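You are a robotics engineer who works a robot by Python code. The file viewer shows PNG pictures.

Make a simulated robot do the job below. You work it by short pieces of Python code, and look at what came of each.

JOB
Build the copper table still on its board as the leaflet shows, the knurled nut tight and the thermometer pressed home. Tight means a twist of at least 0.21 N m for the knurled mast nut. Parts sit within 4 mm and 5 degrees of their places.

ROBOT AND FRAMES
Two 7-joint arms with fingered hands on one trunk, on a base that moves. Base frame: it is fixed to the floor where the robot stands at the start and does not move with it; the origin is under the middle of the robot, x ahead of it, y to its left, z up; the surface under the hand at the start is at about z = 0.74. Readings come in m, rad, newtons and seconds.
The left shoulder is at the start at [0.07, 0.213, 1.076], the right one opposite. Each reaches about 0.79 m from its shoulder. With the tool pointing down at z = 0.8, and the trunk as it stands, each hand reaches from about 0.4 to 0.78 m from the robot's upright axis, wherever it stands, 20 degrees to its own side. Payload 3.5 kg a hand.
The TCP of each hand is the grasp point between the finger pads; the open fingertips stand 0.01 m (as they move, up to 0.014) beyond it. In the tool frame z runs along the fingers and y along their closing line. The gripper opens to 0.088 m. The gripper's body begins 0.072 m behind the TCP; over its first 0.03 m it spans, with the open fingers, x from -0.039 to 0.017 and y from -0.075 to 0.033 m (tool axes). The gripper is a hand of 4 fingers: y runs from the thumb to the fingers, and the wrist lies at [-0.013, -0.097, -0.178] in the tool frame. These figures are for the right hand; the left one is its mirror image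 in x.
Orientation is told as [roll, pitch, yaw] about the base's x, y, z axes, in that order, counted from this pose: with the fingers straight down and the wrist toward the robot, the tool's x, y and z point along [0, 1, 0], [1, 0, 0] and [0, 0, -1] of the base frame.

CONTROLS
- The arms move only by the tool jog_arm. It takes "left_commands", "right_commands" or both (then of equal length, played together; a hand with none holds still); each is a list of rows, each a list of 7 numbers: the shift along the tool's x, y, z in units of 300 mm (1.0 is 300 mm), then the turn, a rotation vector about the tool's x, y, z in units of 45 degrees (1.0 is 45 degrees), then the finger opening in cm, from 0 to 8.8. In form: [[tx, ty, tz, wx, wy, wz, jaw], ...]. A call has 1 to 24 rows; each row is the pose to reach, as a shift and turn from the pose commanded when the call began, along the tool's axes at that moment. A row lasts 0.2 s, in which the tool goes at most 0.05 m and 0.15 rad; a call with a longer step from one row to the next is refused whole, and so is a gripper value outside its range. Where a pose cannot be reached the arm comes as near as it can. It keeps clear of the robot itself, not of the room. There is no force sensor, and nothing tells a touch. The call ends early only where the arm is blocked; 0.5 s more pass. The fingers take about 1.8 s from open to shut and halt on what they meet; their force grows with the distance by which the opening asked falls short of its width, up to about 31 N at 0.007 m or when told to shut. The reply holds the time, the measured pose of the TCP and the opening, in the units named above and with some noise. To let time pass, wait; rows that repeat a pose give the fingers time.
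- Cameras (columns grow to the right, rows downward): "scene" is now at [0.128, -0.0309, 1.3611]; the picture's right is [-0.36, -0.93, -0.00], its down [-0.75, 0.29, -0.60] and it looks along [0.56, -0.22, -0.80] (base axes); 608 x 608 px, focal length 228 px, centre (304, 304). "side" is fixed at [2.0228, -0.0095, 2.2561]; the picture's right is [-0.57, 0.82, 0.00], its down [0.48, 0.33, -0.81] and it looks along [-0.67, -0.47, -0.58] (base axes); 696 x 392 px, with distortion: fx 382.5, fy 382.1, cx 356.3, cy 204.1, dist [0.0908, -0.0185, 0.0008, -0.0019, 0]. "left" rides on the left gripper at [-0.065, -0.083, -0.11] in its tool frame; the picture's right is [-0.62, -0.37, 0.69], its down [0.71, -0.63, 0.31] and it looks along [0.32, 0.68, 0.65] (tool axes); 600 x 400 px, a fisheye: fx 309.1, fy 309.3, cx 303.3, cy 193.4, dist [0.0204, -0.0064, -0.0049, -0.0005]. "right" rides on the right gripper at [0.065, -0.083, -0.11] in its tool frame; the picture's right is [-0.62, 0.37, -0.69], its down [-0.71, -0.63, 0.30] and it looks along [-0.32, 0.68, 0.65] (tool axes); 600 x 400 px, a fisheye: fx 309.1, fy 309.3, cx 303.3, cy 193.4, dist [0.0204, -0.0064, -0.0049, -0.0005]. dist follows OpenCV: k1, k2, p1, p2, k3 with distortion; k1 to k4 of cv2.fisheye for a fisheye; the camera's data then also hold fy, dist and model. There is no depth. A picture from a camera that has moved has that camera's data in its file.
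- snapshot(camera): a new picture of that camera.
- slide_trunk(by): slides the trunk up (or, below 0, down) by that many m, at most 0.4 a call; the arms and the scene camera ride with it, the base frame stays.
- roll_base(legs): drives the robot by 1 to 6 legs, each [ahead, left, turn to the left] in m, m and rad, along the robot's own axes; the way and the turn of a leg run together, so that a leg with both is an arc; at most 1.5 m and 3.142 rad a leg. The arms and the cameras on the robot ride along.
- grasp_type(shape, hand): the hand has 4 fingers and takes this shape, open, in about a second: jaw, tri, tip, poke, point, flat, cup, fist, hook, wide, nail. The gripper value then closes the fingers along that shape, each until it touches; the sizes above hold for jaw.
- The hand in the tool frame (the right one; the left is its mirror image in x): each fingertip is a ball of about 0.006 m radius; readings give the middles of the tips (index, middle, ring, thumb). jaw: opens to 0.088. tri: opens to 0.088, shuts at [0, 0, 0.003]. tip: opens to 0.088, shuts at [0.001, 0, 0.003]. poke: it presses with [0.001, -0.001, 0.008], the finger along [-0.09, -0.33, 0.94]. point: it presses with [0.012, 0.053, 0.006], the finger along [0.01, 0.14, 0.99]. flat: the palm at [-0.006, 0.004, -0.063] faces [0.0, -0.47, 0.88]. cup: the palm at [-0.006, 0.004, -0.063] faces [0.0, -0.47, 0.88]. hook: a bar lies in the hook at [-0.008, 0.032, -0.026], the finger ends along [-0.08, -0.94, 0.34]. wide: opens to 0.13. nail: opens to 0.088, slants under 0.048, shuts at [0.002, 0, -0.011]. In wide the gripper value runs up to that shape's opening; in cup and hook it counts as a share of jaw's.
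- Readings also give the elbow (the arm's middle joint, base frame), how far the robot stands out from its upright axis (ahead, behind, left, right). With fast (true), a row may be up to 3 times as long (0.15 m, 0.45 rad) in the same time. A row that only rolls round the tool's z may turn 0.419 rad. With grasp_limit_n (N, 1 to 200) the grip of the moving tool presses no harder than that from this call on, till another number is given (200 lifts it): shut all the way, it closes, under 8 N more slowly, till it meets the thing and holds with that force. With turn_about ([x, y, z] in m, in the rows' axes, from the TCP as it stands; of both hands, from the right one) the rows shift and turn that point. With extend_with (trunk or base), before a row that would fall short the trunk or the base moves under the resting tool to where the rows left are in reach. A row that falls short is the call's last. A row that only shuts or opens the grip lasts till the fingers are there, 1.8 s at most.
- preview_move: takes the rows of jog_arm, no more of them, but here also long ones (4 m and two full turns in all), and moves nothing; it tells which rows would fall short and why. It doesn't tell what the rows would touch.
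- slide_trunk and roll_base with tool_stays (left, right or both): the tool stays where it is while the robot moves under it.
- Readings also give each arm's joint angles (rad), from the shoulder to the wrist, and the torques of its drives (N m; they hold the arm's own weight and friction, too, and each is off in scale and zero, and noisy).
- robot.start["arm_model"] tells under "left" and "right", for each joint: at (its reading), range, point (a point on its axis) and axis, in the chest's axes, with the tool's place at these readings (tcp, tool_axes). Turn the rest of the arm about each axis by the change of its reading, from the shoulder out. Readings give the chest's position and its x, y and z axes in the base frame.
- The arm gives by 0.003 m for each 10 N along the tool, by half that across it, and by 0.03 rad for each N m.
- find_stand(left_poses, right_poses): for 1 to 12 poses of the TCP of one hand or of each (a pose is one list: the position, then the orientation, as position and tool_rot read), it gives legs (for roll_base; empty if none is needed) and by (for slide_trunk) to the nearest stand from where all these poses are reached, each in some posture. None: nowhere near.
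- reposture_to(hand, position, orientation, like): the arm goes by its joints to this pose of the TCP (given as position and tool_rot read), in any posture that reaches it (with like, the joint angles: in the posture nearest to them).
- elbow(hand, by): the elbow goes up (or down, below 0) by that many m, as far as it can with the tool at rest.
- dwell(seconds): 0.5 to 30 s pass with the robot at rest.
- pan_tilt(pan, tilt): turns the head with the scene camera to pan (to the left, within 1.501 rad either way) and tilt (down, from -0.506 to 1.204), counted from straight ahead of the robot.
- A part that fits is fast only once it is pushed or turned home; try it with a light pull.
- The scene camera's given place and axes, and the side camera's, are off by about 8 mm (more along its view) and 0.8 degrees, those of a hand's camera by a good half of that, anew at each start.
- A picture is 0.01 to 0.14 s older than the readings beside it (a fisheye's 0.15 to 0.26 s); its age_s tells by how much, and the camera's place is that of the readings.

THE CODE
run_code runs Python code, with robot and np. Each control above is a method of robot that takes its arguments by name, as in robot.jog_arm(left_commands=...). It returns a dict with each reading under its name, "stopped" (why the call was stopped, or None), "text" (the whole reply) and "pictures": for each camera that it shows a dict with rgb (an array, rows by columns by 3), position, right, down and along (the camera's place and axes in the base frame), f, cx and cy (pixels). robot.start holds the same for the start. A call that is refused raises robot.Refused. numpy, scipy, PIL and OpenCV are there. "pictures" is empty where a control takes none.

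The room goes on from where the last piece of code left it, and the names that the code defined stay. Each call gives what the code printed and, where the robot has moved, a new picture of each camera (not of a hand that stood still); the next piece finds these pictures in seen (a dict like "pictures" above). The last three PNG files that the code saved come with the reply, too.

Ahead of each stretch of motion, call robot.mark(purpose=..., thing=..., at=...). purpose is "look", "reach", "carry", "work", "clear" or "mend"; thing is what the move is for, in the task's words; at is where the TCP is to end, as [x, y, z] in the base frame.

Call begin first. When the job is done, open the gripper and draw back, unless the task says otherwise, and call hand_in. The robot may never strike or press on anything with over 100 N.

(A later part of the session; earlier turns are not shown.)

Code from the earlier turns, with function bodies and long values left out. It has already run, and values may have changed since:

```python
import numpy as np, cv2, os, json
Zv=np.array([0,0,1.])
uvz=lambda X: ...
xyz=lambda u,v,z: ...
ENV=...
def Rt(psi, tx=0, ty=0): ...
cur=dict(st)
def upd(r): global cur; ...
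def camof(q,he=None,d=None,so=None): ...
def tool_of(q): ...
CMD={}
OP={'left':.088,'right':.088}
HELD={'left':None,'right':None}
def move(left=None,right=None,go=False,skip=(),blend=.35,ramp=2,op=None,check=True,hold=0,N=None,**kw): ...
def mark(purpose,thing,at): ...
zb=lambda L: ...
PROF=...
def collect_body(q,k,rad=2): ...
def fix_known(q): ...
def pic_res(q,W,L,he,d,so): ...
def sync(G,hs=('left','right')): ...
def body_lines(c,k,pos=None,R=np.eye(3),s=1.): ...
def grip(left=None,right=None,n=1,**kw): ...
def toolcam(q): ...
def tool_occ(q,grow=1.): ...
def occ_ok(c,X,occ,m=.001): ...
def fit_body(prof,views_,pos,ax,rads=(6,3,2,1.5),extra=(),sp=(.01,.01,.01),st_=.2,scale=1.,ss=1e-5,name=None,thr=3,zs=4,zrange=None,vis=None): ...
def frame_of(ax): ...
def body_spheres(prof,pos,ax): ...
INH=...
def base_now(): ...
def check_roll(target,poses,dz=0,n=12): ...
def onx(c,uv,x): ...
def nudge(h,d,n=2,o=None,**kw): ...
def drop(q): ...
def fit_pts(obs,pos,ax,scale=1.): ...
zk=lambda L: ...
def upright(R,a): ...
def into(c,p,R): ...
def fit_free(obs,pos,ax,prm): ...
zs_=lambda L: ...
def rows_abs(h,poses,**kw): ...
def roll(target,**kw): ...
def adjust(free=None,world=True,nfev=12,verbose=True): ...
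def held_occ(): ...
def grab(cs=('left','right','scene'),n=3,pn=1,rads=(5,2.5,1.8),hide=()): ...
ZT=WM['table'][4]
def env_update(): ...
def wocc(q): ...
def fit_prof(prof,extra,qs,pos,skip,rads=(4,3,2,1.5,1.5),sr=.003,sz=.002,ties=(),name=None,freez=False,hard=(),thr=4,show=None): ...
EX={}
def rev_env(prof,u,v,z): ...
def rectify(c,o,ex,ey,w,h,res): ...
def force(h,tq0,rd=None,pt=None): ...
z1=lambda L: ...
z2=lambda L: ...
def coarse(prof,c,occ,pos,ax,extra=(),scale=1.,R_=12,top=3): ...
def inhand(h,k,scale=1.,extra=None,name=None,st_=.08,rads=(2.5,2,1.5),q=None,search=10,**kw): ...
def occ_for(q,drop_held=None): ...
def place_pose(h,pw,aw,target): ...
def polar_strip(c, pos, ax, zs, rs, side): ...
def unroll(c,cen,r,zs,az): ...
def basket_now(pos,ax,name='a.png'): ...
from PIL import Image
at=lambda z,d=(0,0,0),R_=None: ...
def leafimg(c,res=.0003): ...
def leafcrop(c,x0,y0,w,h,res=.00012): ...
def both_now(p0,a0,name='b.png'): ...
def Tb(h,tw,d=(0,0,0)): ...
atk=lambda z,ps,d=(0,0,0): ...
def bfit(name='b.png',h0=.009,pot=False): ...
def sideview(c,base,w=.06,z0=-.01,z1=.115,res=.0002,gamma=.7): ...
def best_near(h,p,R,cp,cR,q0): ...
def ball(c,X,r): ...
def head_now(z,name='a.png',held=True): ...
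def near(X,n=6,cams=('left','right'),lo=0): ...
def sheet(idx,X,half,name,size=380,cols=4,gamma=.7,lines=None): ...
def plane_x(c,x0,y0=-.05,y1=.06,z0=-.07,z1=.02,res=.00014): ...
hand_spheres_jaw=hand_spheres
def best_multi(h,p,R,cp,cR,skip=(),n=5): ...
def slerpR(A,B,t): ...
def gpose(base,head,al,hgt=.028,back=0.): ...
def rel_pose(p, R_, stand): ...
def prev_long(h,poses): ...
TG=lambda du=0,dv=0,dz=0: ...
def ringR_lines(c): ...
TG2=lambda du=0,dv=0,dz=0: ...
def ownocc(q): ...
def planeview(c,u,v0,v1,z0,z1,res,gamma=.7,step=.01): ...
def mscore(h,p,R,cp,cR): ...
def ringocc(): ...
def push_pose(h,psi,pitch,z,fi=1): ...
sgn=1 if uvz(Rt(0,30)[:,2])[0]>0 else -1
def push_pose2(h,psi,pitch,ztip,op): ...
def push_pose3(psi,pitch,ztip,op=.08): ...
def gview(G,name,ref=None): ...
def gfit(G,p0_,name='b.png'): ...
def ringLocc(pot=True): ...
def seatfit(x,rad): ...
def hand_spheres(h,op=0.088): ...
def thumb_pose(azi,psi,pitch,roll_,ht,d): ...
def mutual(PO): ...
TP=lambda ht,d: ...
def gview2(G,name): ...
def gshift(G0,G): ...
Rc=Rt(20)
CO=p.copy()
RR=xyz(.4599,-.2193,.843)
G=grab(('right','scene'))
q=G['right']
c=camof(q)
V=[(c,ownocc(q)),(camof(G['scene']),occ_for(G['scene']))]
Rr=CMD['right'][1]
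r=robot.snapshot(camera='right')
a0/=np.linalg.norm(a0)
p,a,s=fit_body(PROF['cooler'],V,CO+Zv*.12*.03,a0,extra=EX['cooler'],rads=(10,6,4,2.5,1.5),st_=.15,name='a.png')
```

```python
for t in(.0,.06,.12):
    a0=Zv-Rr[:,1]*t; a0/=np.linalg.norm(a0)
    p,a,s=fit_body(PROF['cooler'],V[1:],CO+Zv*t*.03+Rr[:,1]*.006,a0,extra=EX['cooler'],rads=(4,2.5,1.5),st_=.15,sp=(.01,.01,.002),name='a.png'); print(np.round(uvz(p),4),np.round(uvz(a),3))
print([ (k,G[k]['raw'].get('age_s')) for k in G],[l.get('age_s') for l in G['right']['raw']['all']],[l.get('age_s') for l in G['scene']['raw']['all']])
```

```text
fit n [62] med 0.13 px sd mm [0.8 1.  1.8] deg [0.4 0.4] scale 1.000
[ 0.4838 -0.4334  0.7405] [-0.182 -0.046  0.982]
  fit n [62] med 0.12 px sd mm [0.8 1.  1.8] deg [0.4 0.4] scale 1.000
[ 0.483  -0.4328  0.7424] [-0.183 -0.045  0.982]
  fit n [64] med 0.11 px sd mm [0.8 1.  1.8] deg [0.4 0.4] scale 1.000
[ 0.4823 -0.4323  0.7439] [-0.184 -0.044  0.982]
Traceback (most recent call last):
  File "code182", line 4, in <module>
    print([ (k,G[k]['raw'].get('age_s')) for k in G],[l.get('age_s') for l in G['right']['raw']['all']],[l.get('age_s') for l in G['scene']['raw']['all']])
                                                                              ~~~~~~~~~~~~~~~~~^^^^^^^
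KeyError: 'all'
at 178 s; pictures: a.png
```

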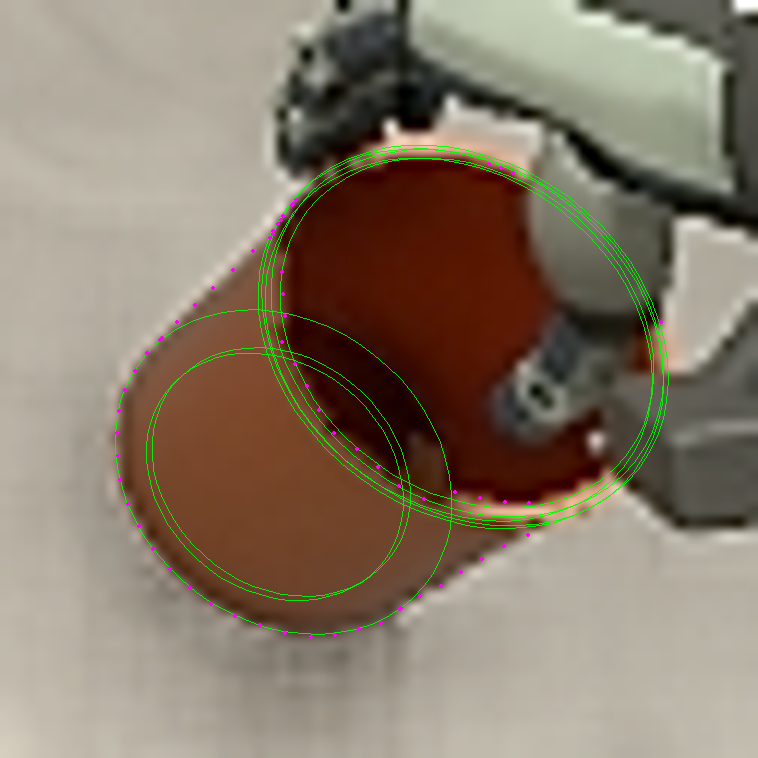

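```python
sync(G,('right',)); p0,R0_=CMD['right']; yh=Rc[:,1].copy(); yh[2]=0; yh/=np.linalg.norm(yh); print(sgn)
Rw=Rt(20,7*sgn,0); print(np.round(uvz(Rw[:,2]),3))
Cn=xyz(.4808,-.4305,ZT); ENV.pop('cooler',None)
pw=Cn+yh*.0409+Zv*.092+Rc[:,0]*.001
W=[(p0+yh*.012-Zv*.0045,R0_,.055,.1),(p0+yh*.024-Zv*.011,R0_,.055,.1),(pw,Rw,.04,.3)]
PO=move(right=W,hold=2)
print(prev_long('right',[(pw,Rw),(pw-Zv*.035,Rw),(pw+Zv*.1,Rw),(RR+yh*.0409+Zv*.085,Rw),(RR+yh*.0409+Zv*.057,Rw)]))
```

```text
sync right [-0.3  3.   0.6] [-3.  8.  0.]
-1
[ 0.115  0.042 -0.993]
right 12 rows; hand (0.081, 'table', 9) arm (0.22, 'ringR', 9) held (9.0,) ikerr 0.0000 margin 0.26 [ 2.44  0.44 -0.15  2.12 -0.32  0.31 -0.83]
preview: every row is in reach
every row is in reach
at 178 s; pictures: scene, side
```

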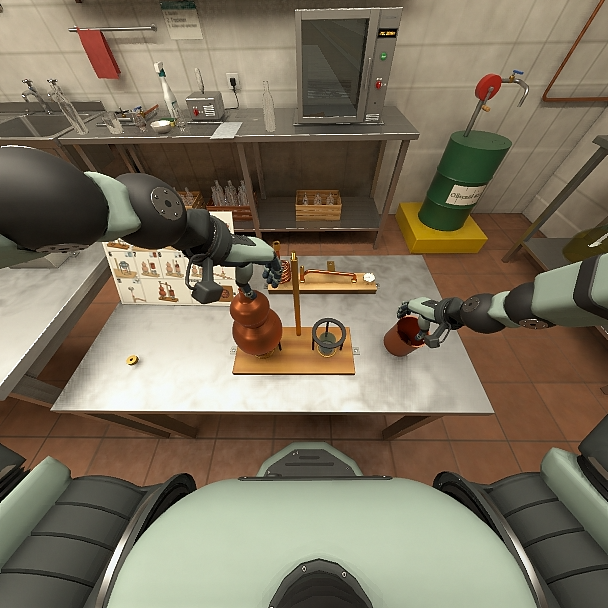

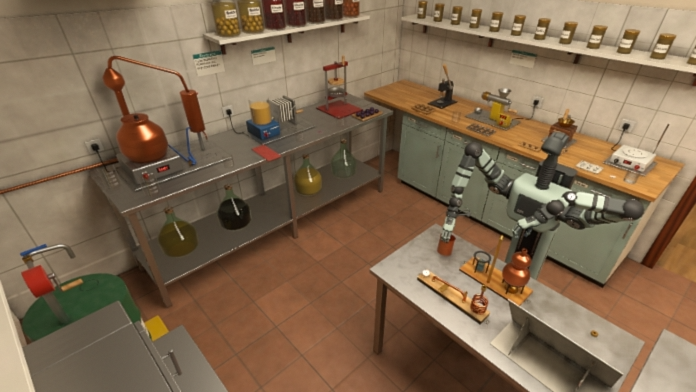

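```python
Rw=Rt(20,-7*sgn,0); print(np.round(uvz(Rw[:,2]),3))
W=[(p0+yh*.012-Zv*.0045,R0_,.055,.1),(p0+yh*.024-Zv*.011,R0_,.055,.1),(pw,Rw,.04,.3)]
t_=prev_long('right',[(pw,Rw),(pw-Zv*.035,Rw),(pw+Zv*.1,Rw),(RR+yh*.0409+Zv*.085,Rw),(RR+yh*.0409+Zv*.057,Rw)]); print(t_)
if t_.startswith('every'):
    mark('mend','cooler',pw-Zv*.035)
    r=move(right=W,hold=2,go=True)
    G=grab(('right','scene')); sync(G,('right',)); V=[(camof(G['right']),ownocc(G['right'])),(camof(G['scene']),occ_for(G['scene']))]
    p,a,s=fit_body(PROF['cooler'],V,Cn,Zv,extra=EX['cooler'],rads=(8,5,2.5,1.5),st_=.02,sp=(.01,.01,.001),name='a.png'); print(np.round(uvz(p),4),np.round(uvz(a),3))
```

```text
[-0.115 -0.042 -0.993]
every row is in reach
right 12 rows; hand (0.08, 'table', 9) arm (0.22, 'ringR', 9) held (9.0,) ikerr 0.0000 margin 0.26 [ 2.44  0.28 -0.1   2.   -0.16  0.02 -0.61]
right at [ 0.5189 -0.4156  0.8321] read-cmd mm [-0.3 -2.2 -2.6] mrad [ 0. -3. -1.] w 0.04 t 180.8
NOTE ["right joints allow a turn about the tool's z of: [4.363, -3.491]"]
[(36, 0.1), (249, 0.11)]
{'right': [0.1, -0.2, 0.0, -0.0, -0.3, -0.0], 'scene': [0.0, 0.3, -0.2, 0.2, -0.3, 0.2]}
sync right [ 0.6 -2.4 -2.5] [-1. -3.  2.]
  fit n [480, 103] med 0.19 px sd mm [0.1 0.1 0. ] deg [0. 0.] scale 1.000
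[ 0.4818 -0.4317  0.7403] [-0.004  0.002  1.   ]
at 181 s; pictures: scene, right, side, a.png
```

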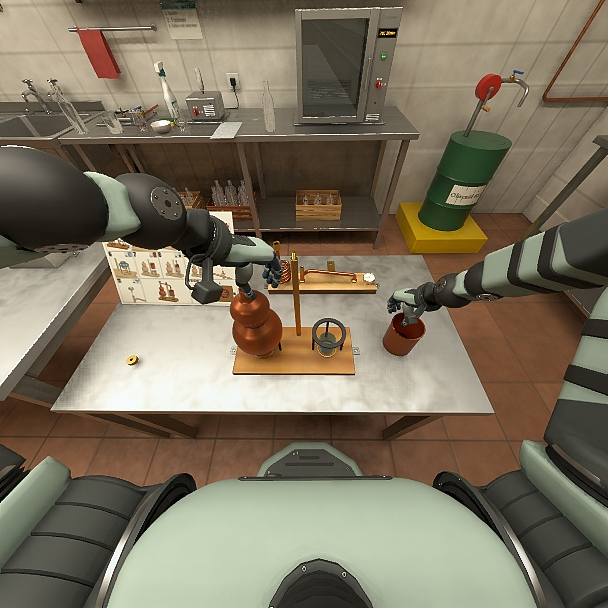

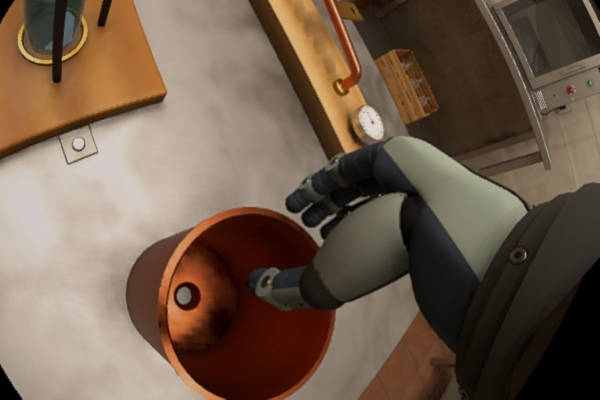

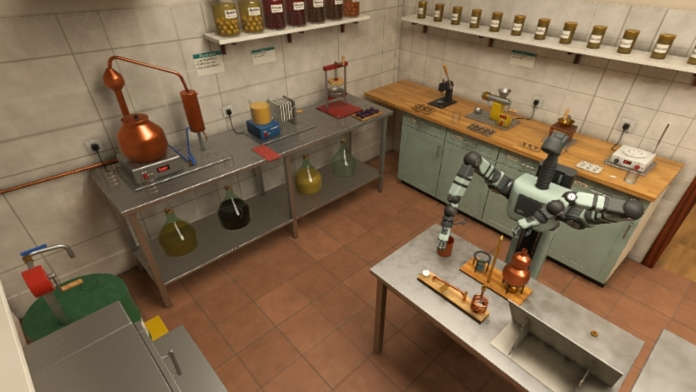

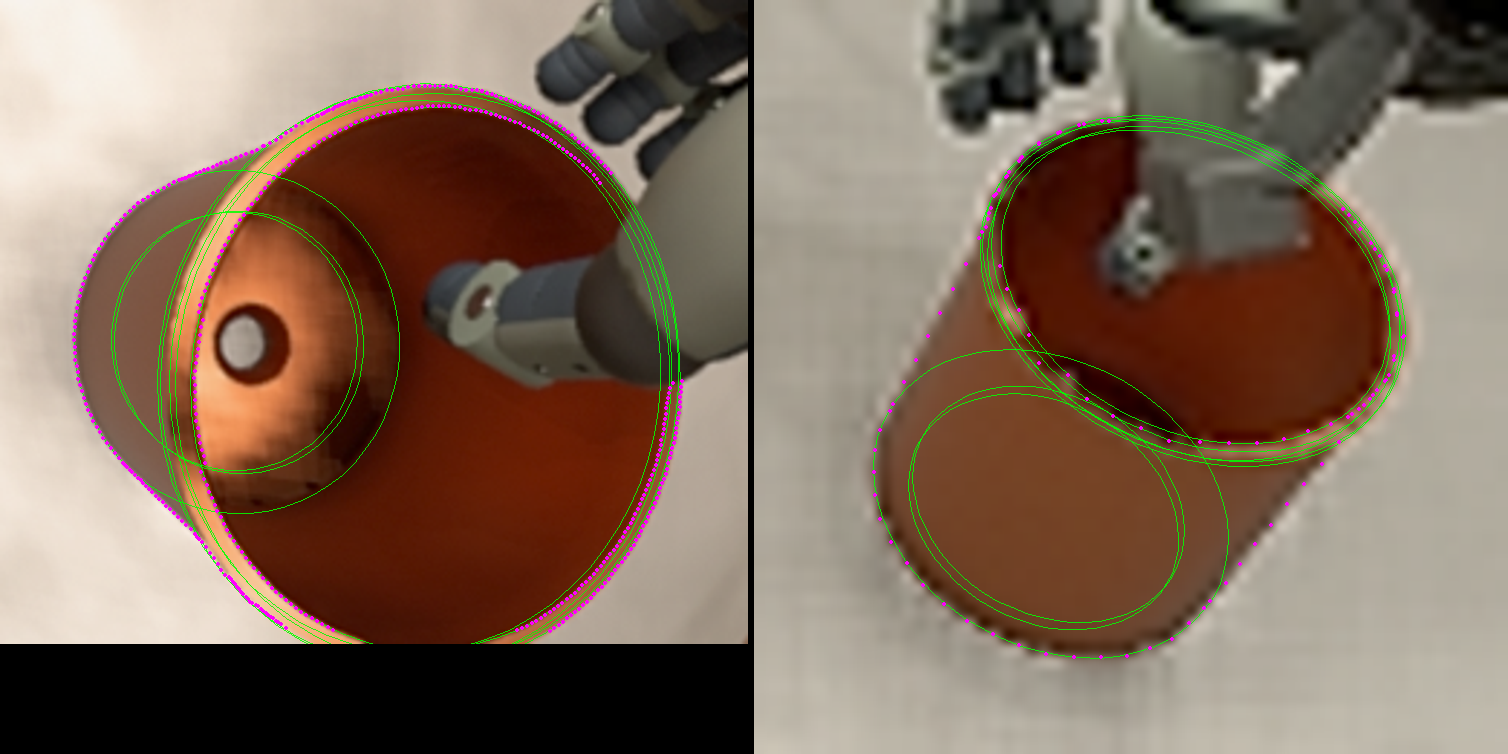

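```python
CO=p.copy(); CO[2]=ZT
pg=CO+yh*.0409+Zv*.0595+Rc[:,0]*.001
def cupclear(pt,R,o,C):
    S=hand_spheres('right',o); X=pt+S[:,:3]@R.T-C; r_=np.hypot(X[:,0],X[:,1]); d=np.hypot(r_-.0415,np.maximum(X[:,2]-.1045,0))-.0018-S[:,3]; return d
for o in(.03,.002):
    d=cupclear(pg,Rw,o,CO); print(o,[(int(i),round(d[i],4)) for i in np.argsort(d)[:8]])
r=move(right=[(pg,Rw,.024,.3)],go=True)
tq0=np.array(cur['right_joint torques'])
r=grip(right=0,grasp_limit_n=20)
p0,R0_=CMD['right']; INH['right']=(R0_.T@(CO-p0),R0_.T@Zv)
inhand('right','cooler',search=0,rads=(6,4,2,1.5),name='a.png')
```

```text
0.03 [(35, np.float64(0.0049)), (34, np.float64(0.0067)), (36, np.float64(0.0069)), (33, np.float64(0.0109)), (37, np.float64(0.0123)), (10, np.float64(0.0124)), (21, np.float64(0.0126)), (43, np.float64(0.0137))]
0.002 [(10, np.float64(-0.0014)), (21, np.float64(-0.0011)), (43, np.float64(-0.0002)), (32, np.float64(0.003)), (35, np.float64(0.0034)), (42, np.float64(0.0042)), (36, np.float64(0.0043)), (9, np.float64(0.0046))]
right 5 rows; hand (0.048, 'table', 4) arm (0.2, 'ringR', 4) held (9.0,) ikerr 0.0000 margin 0.52 [ 2.34  0.31 -0.08  1.96 -0.16  0.09 -0.63]
right at [ 0.5199 -0.4168  0.7996] read-cmd mm [0.7 0.6 0.8] mrad [ 0. -3. -1.] w 0.0242 t 182.3
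NOTE ["right joints allow a turn about the tool's z of: [4.363, -3.491]"]
right w 0.0004 [[0.0023, 0.0048, 0.003], [-0.0085, 0.0052, 0.0035], [-0.0226, -0.0009, 0.0], [-0.0004, -0.0053, 0.0022]] [0.7 0.3 0.3] t 184.0
[]
  fit n [454] med 0.13 px sd mm [0. 0. 0.] deg [0. 0.] scale 1.000
  cooler in hand [-0.0004 -0.032   0.063 ] [ 0.003 -0.124 -0.992] moved 1.8 mm w 0.0004
at 184 s; pictures: scene, right, side, a.png
```

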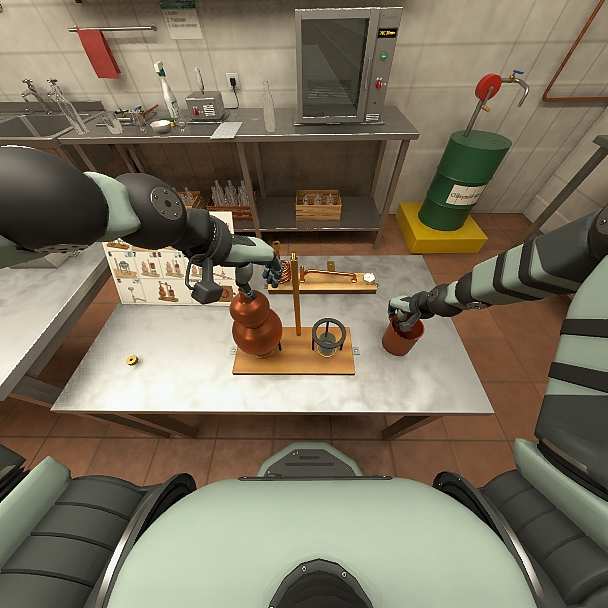

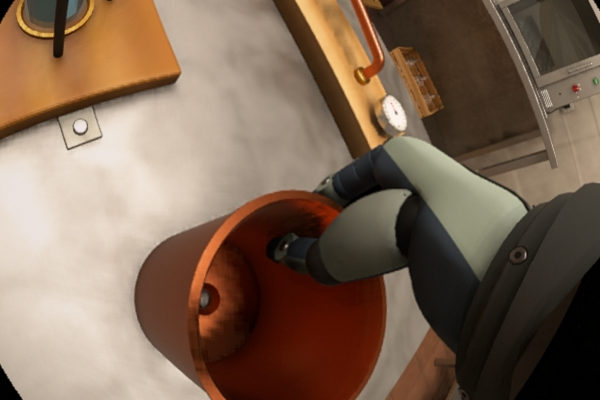

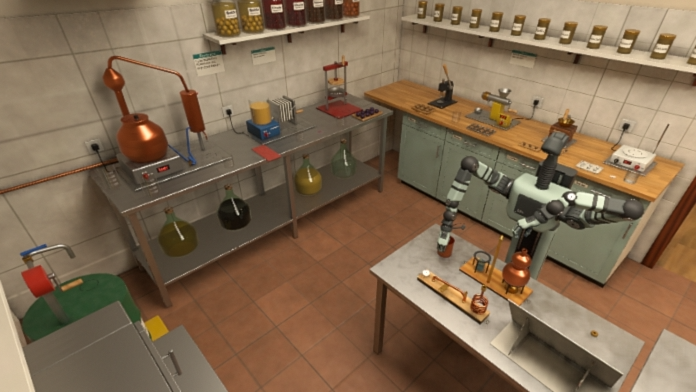

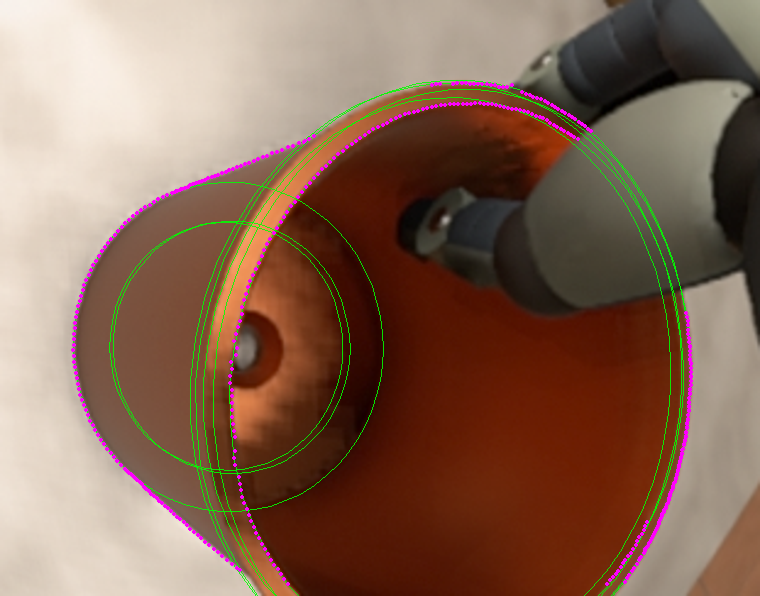

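```python
mark('carry','cooler',RR+yh*.0409+Zv*.0595)
r=move(right=[(p0+Zv*.015,R0_,0,.2)],go=True,hold=2)
inhand('right','cooler',search=0,rads=(8,5,2.5,1.5),name='a.png'); print(cur['right_fingertips'],force('right',tq0))
```

```text
right 6 rows; hand (0.052, 'table', 0) arm (0.201, 'ringR', 0) held (9.0,) ikerr 0.0000 margin 0.53 [ 2.38  0.3  -0.09  1.98 -0.16  0.06 -0.62]
right at [ 0.5199 -0.4168  0.8146] read-cmd mm [-0.5  1.   0.2] mrad [4. 3. 0.] w 0.0 t 185.3
NOTE ["right joints allow a turn about the tool's z of: [4.363, -3.491]"]
  fit n [182] med 0.45 px sd mm [0.1 0.1 0.1] deg [0.1 0.1] scale 1.000
  cooler in hand [ 0.0022 -0.0274  0.0639] [-0.029 -0.176 -0.984] moved 5.3 mm w 0.0
[[0.0042, 0.0046, 0.0029], [-0.009, 0.004, 0.0035], [-0.0219, -0.0015, -0.002], [0.0018, -0.0044, 0.0011]] [-0.8 -0.2 -1.2]
at 185 s; pictures: scene, right, side, a.png
```

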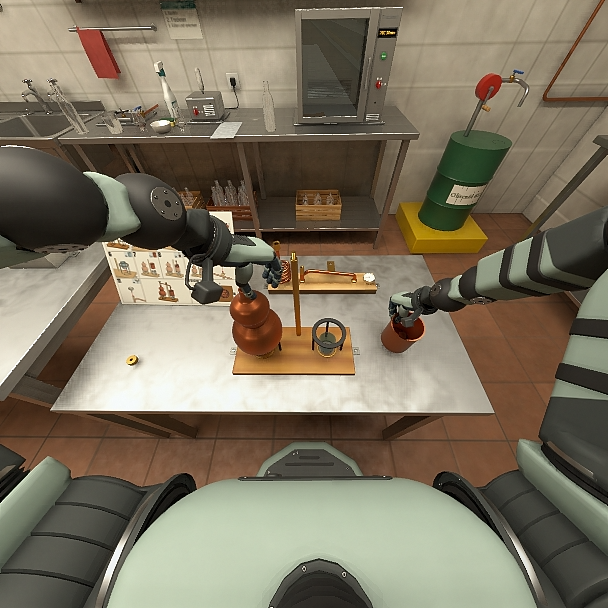

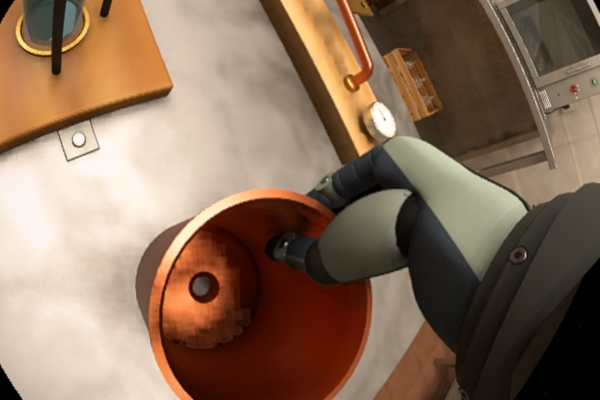

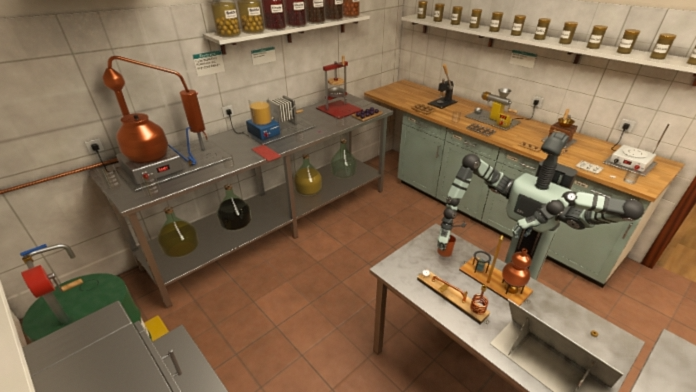

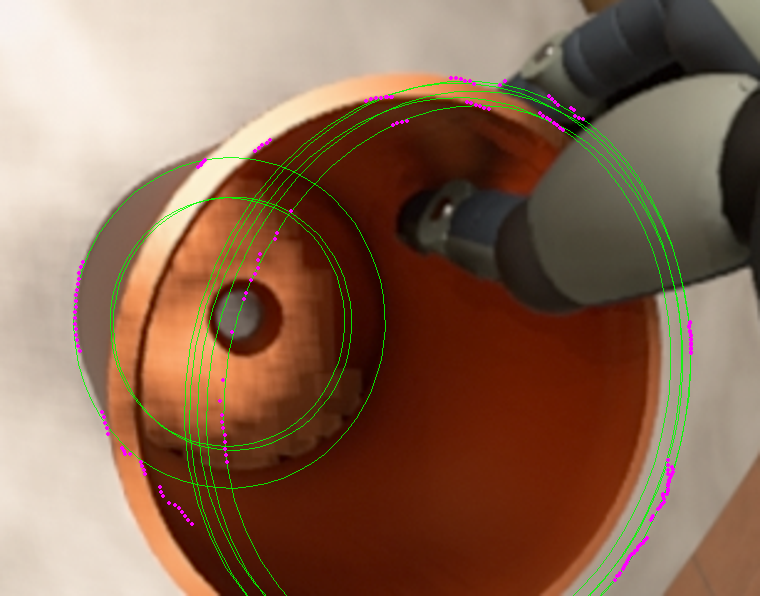

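```python
G=grab(('right','scene')); q=G['right']; c=toolcam(q)
def multifit(k,q,starts,rads=(10,6,3,1.5),name=None):
    import io,contextlib; res=[]; c=toolcam(q); occ=tool_occ(q)
    for p0_,a0_ in starts:
        b=io.StringIO()
        with contextlib.redirect_stdout(b): p,a,s=fit_body(PROF[k],[(c,occ)],p0_,a0_/np.linalg.norm(a0_),extra=EX.get(k,()),rads=rads,st_=.15)
        n=int(b.getvalue().split('[')[1].split(']')[0]); res.append((n,p,a))
    res.sort(key=lambda x:-x[0]); print([r_[0] for r_ in res]); n,p,a=res[0]
    return fit_body(PROF[k],[(c,occ)],p,a,extra=EX.get(k,()),rads=(2.5,1.5),st_=.15,name=name)[:2]
starts=[]
for ax_ in(0,.08,.16):
  for ay in(-.18,-.25,-.33):
    starts.append((np.array([0.,-.027,.066]),np.array([ax_,ay,-1.])))
p,a=multifit('cooler',q,starts,name='a.png'); print(np.round(p,4),np.round(a,3))
pt,Rt_=tool_of(q); print('world',np.round(uvz(pt+Rt_@p),4),np.round(uvz(Rt_@a),3))
```

```text
[(33, 0.1), (247, 0.11)]
{'right': [1.2, -0.6, 0.2, 0.0, -0.1, 0.2], 'scene': [0.0, 0.3, -0.2, 0.2, -0.2, 0.3]}
[489, 314, 290, 264, 252, 238, 234, 213, 206]
  fit n [459] med 0.19 px sd mm [0.  0.1 0. ] deg [0. 0.] scale 1.000
[ 0.0023 -0.0239  0.0671] [ 0.039 -0.244 -0.969]
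world [ 0.489  -0.4241  0.7518] [-0.127 -0.007  0.992]
at 185 s; pictures: a.png
```

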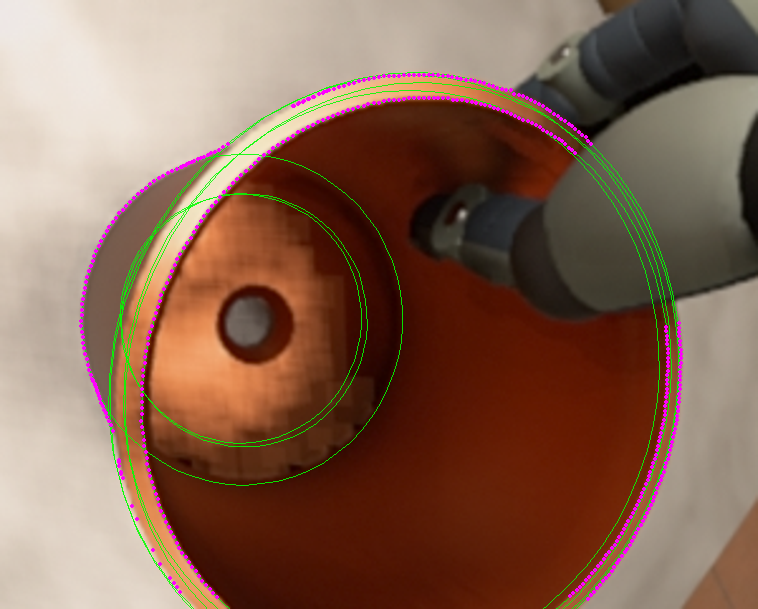

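```python
INH['right']=(p,a); sync(G,('right',)); p0,R0_=CMD['right']
f=place_pose('right',p0+R0_@p,R0_@a,xyz(.484,-.425,.757)); P1=f()
print(np.round(uvz(P1[1][:,2]),3), prev_long('right',[P1,(P1[0]+Zv*.11,P1[1]),(P1[0]+RR-xyz(.484,-.425,.757)+Zv*.025,P1[1]),(P1[0]+RR-xyz(.484,-.425,.757),P1[1])]))
r=move(right=[P1+(0,.3)],go=True,hold=2,N=4)
inhand('right','cooler',search=0,rads=(5,2.5,1.5),name='a.png'); print(cur['right_fingertips'])
```

```text
sync right [0.1 1.3 0.8] [ 1.  3. -1.]
[-0.242 -0.047 -0.969] every row is in reach
right 6 rows; hand (0.065, 'table', 3) arm (0.209, 'ringR', 0) held (9.0,) ikerr 0.0000 margin 0.55 [ 2.36  0.26 -0.07  1.87 -0.12 -0.15 -0.55]
right at [ 0.5228 -0.4159  0.8161] read-cmd mm [ 1.  -0.9 -0.4] mrad [-4.  2.  1.] w 0.0 t 186.6
NOTE ["right joints allow a turn about the tool's z of: [4.712, -3.84]"]
  fit n [479] med 0.19 px sd mm [0.  0.1 0. ] deg [0. 0.] scale 1.000
  cooler in hand [ 0.0023 -0.0237  0.0672] [ 0.036 -0.247 -0.968] moved 0.3 mm w 0.0
[[0.0042, 0.0046, 0.0029], [-0.0095, 0.0054, 0.0026], [-0.0226, -0.0016, -0.0011], [0.0018, -0.0044, 0.0011]]
at 187 s; pictures: scene, right, side, a.png
```

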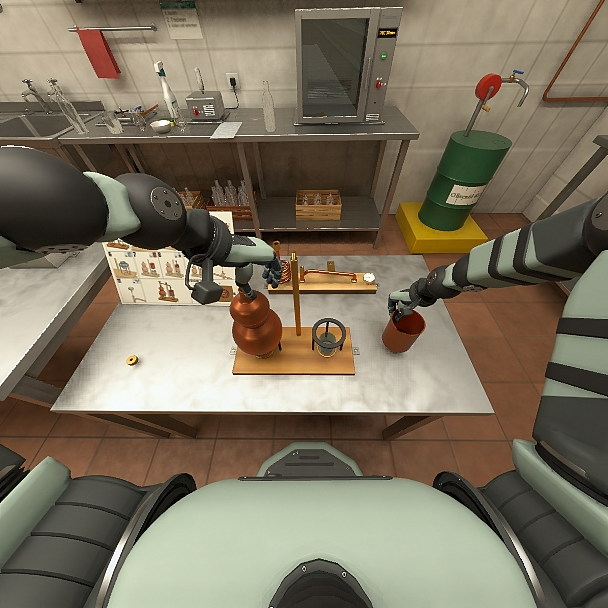

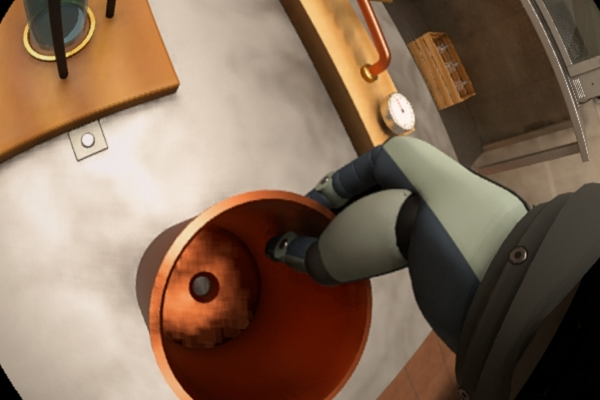

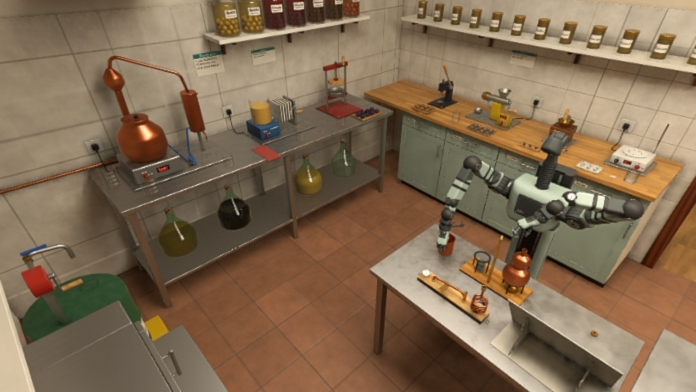

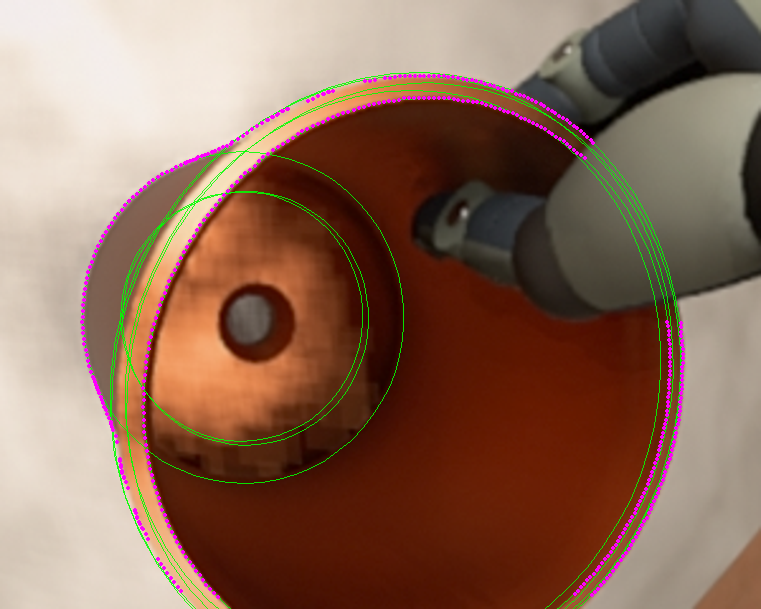

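```python
p,a=INH['right']; HELD['right']=body_spheres(PROF['cooler'],p,a); p0,R0_=CMD['right']
f=place_pose('right',p0+R0_@p,R0_@a,RR); P2=f(.017); Rk=P2[1]
W=[(np.r_[p0[:2]+(P2[0]-p0)[:2]*.12,P2[0][2]-.005],Rk,0,.75),(p0*.25+P2[0]*.75+Zv*(.012+.25*(P2[0][2]-p0[2])),Rk,0,.75),P2+(0,.5)]
PO=move(right=W,hold=2)
PO['left']=[CMD['left']+(OP['left'],)]*len(PO['right']); print(mutual(PO))
for i,(pp,R,o) in enumerate(PO['right']): print(i,np.round(uvz(pp+R@p),3))
```

```text
right 13 rows; hand (0.043, 'mast', 10) arm (0.086, 'mast', 10) held (0.012, 'ringR', 10) ikerr 0.0000 margin 0.31 [ 2.54  0.07  0.58  1.91  0.37 -0.29 -0.13]
preview: every row is in reach
[0.267 0.253 0.236 0.217 0.185 0.15  0.115 0.085 0.064 0.049 0.044 0.044
 0.044]
0 [ 0.484 -0.423  0.765]
1 [ 0.483 -0.417  0.789]
2 [ 0.482 -0.408  0.823]
3 [ 0.481 -0.395  0.852]
4 [ 0.477 -0.364  0.86 ]
5 [ 0.473 -0.329  0.864]
6 [ 0.469 -0.294  0.869]
7 [ 0.465 -0.264  0.87 ]
8 [ 0.462 -0.241  0.865]
9 [ 0.461 -0.225  0.861]
10 [ 0.46  -0.219  0.86 ]
11 [ 0.46  -0.219  0.86 ]
12 [ 0.46  -0.219  0.86 ]
at 187 s; pictures: scene, side
```

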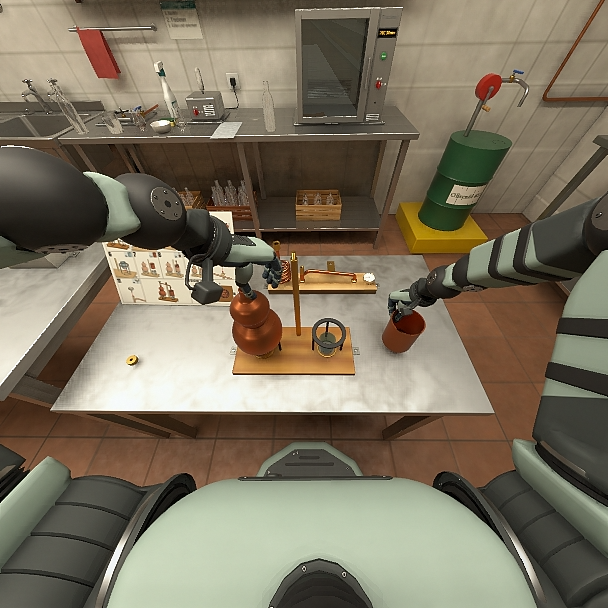

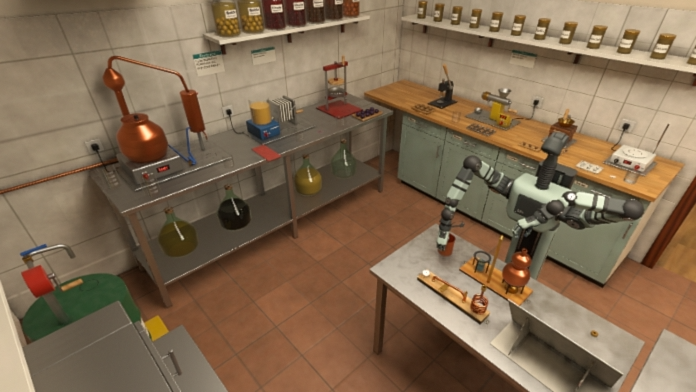

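```python
W=[(np.r_[p0[:2]+(P2[0]-p0)[:2]*.12,P2[0][2]+.0],Rk,0,.7),(p0*.25+P2[0]*.75+Zv*(.014+.25*(P2[0][2]-p0[2])),Rk,0,.7),P2+(0,.45)]
r=move(right=W,hold=2,go=True)
inhand('right','cooler',search=0,rads=(5,2.5,1.5)); 
G=grab(('right','left','scene')); sync(G,('right',)); p0,R0_=CMD['right']; p,a=INH['right']; print('by hand',np.round(uvz(p0+R0_@p),4),np.round(uvz(R0_@a),3))
V=[(camof(G[k]),occ_for(G[k])) for k in('left','scene','right')]
pw_,aw_,s=fit_body(PROF['cooler'],V[:2],p0+R0_@p,R0_@a,extra=EX['cooler'],rads=(3,2,1.5),st_=.05); print('left+scene',np.round(uvz(pw_),4),np.round(uvz(aw_),3))
pw_,aw_,s=fit_body(PROF['cooler'],V,p0+R0_@p,R0_@a,extra=EX['cooler'],rads=(3,2,1.5),st_=.05,name='a.png'); print('all',np.round(uvz(pw_),4),np.round(uvz(aw_),3))
```

```text
right 14 rows; hand (0.043, 'mast', 11) arm (0.086, 'mast', 11) held (0.012, 'ringR', 11) ikerr 0.0000 margin 0.31 [ 2.53  0.08  0.6   1.9   0.39 -0.29 -0.14]
right at [ 0.4986 -0.2101  0.9192] read-cmd mm [-0.8  0.9 -1.5] mrad [-0.  0.  1.] w 0.0 t 190.1
NOTE ["right joints allow a turn about the tool's z of: [0.349, -1.745]"]
  fit n [313] med 0.54 px sd mm [0.1 0.1 0.1] deg [0.1 0. ] scale 1.000
  cooler in hand [ 0.0048 -0.0256  0.0653] [ 0.014 -0.224 -0.974] moved 3.7 mm w 0.0
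[(92, 0.11), (117, 0.11), (117, 0.08)]
{'right': [0.6, -1.1, 0.2, -0.7, -0.4, -0.9], 'left': [0.1, 1.2, 0.1, 1.2, 0.9, 0.3], 'scene': [-0.0, 0.2, -0.2, 0.1, -0.3, -0.0]}
sync right [-0.9  1.6 -0.2] [-2.  1.  2.]
by hand [ 0.4569 -0.2161  0.8623] [ 0.03  -0.01   0.999]
  fit n [206, 101] med 0.21 px sd mm [0.2 0.2 0.3] deg [0.1 0.1] scale 1.000
left+scene [ 0.4599 -0.2189  0.8574] [ 0.004 -0.017  1.   ]
  fit n [150, 64, 315] med 0.58 px sd mm [0.1 0.1 0. ] deg [0.  0.1] scale 1.000
all [ 0.457  -0.2162  0.8621] [ 0.034 -0.012  0.999]
at 190 s; pictures: scene, right, side, a.png
```

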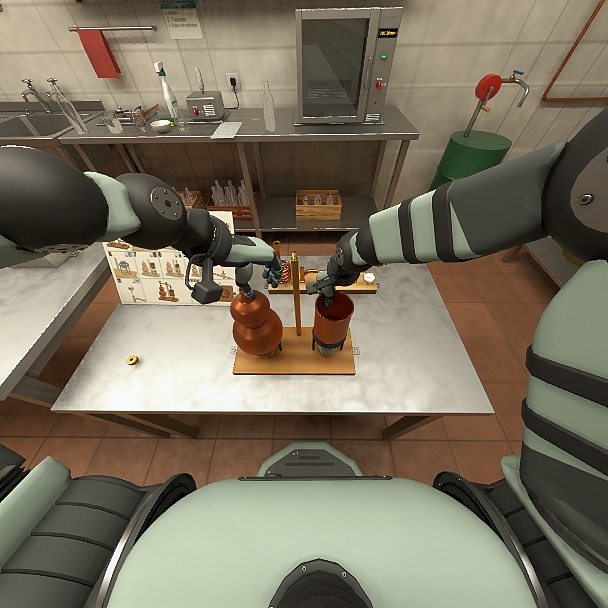

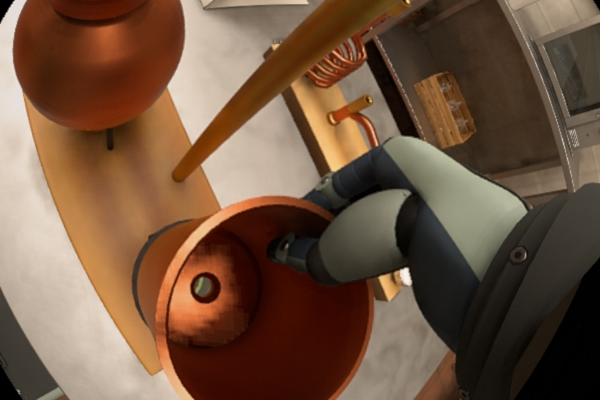

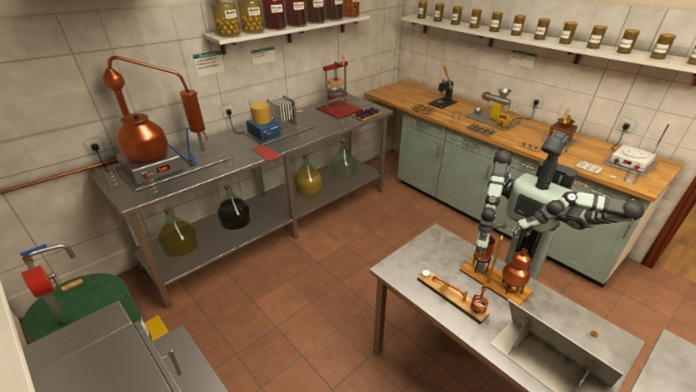

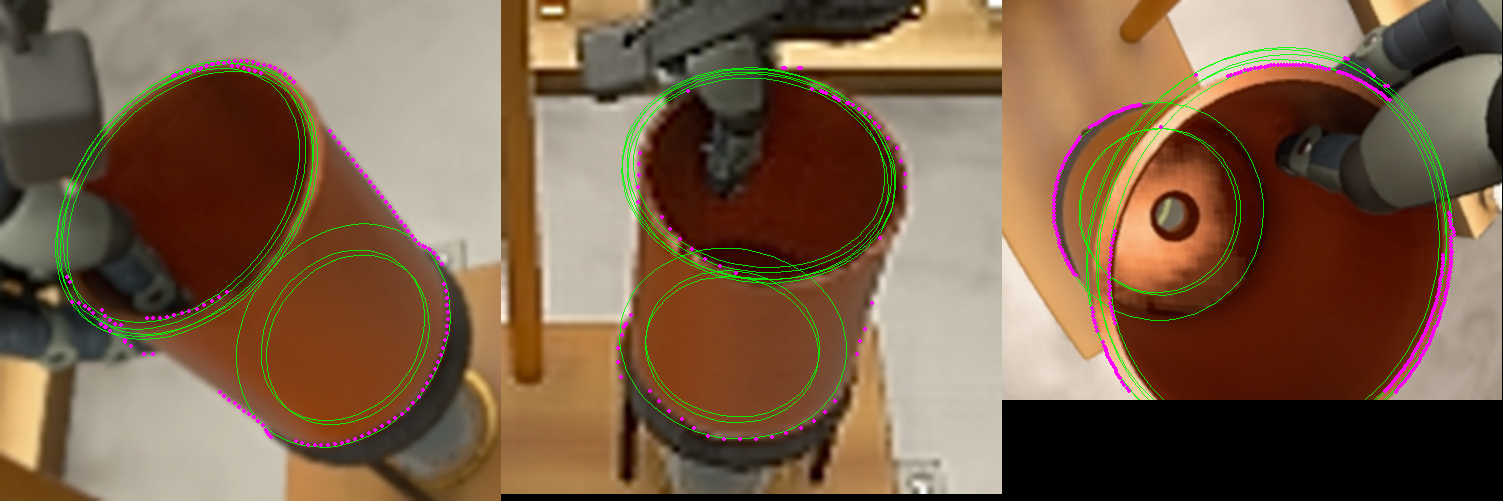

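```python
pw_,aw_,s=fit_body(PROF['cooler'],V[:2],xyz(.4599,-.2189,.8574),xyz(.004,-.017,1),extra=EX['cooler'],rads=(3,2,1.5),st_=.05); print('left+scene',np.round(uvz(pw_),4),np.round(uvz(aw_),3))
pw_,aw_,s=fit_body(PROF['cooler'],V,pw_,aw_,extra=EX['cooler'],rads=(4,3,2,1.5),st_=.05,name='a.png'); print('all',np.round(uvz(pw_),4),np.round(uvz(aw_),3))
INH['right']=(R0_.T@(pw_-p0),R0_.T@aw_); print(INH['right'])
```

```text
fit n [207, 102] med 0.21 px sd mm [0.2 0.2 0.3] deg [0.1 0.1] scale 1.000
left+scene [ 0.4599 -0.2189  0.8574] [ 0.003 -0.017  1.   ]
  fit n [217, 101, 433] med 0.25 px sd mm [0.1 0.  0. ] deg [0. 0.] scale 1.000
all [ 0.4594 -0.2186  0.8596] [ 0.001 -0.015  1.   ]
(array([ 0.00155686, -0.02346896,  0.06742989]), array([ 0.0200233 , -0.25205314, -0.96750622]))
at 190 s; pictures: a.png
```

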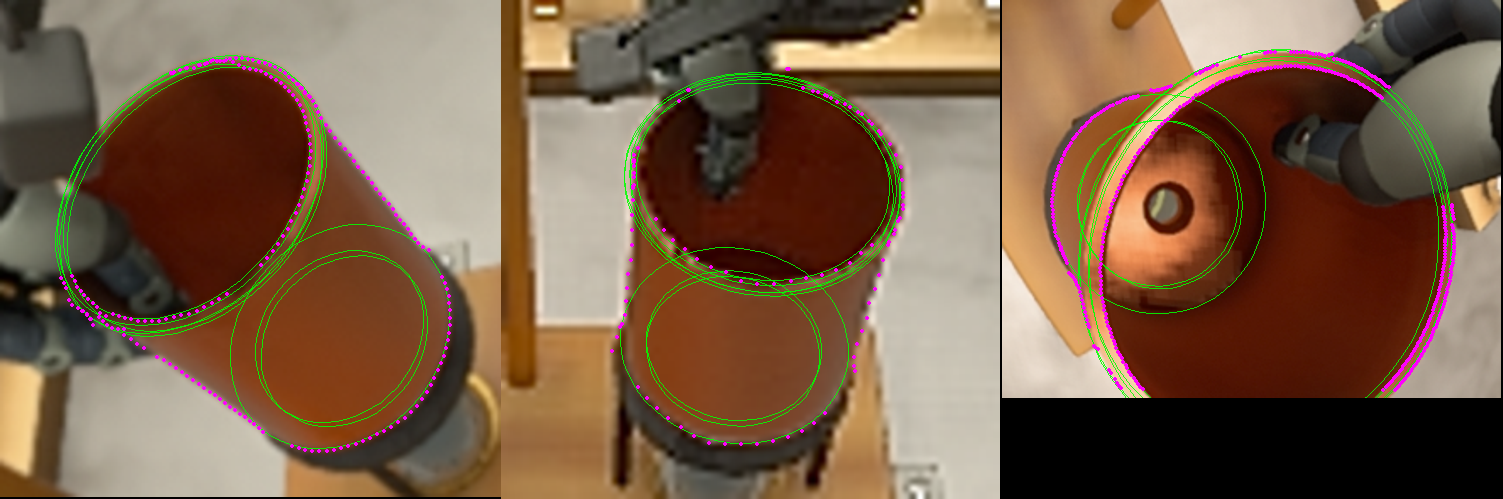

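```python
RR=xyz(.4600,-.2190,.843)
f=place_pose('right',pw_,aw_,RR); tq0=np.array(cur['right_joint torques'])
r=move(right=[f(.007)+(0,.15),f(-.0005)+(0,.08)],hold=2,go=True,skip=('ringR',))
G=grab(('right','left','scene')); p0,R0_=tool_of(G['right']); p,a=INH['right']; print('by hand',np.round(uvz(p0+R0_@p),4),np.round(uvz(R0_@a),3),force('right',tq0))
V=[(camof(G[k]),occ_for(G[k])) for k in('left','scene','right')]
pw_,aw_,s=fit_body(PROF['cooler'],V[:2],p0+R0_@p,R0_@a,extra=EX['cooler'],rads=(3,2,1.5),st_=.05); print('left+scene',np.round(uvz(pw_),4),np.round(uvz(aw_),3))
pw_,aw_,s=fit_body(PROF['cooler'],V,pw_,aw_,extra=EX['cooler'],rads=(4,3,2,1.5),st_=.05,name='a.png'); print('all',np.round(uvz(pw_),4),np.round(uvz(aw_),3)); print(R0_.T@(pw_-p0),R0_.T@aw_)
```

```text
right 8 rows; hand (0.04, 'mast', 4) arm (0.077, 'mast', 5) held (0.031, 'glass', 5) ikerr 0.0000 margin 0.31 [ 2.47  0.09  0.62  1.9   0.44 -0.24 -0.16]
right at [ 0.4983 -0.208   0.9018] read-cmd mm [ 0.8 -1.2  2.5] mrad [ 2. -5. -1.] w 0.0 t 191.8
NOTE ["right joints allow a turn about the tool's z of: [0.349, -1.745]"]
[(87, 0.09), (119, 0.11), (107, 0.09)]
{'right': [0.5, -0.9, -1.1, -0.1, -0.6, -0.2], 'left': [0.1, 1.2, 0.0, 1.2, 0.9, 0.2], 'scene': [-0.0, 0.2, -0.3, 0.1, -0.2, 0.1]}
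by hand [ 0.4606 -0.2205  0.8446] [-0.004 -0.001  1.   ] [ 0.2 -0.3  5. ]
  fit n [198, 96] med 0.15 px sd mm [0.2 0.2 0.3] deg [0.1 0.1] scale 1.000
left+scene [ 0.4608 -0.22    0.8434] [-0.002  0.003  1.   ]
  fit n [203, 95, 422] med 0.22 px sd mm [0.1 0.  0. ] deg [0. 0.] scale 1.000
all [ 0.4602 -0.2196  0.845 ] [-0.002  0.001  1.   ]
[ 0.00257578 -0.02362248  0.06711489] [ 0.02140109 -0.24958854 -0.96811546]
at 192 s; pictures: scene, right, side, a.png
```

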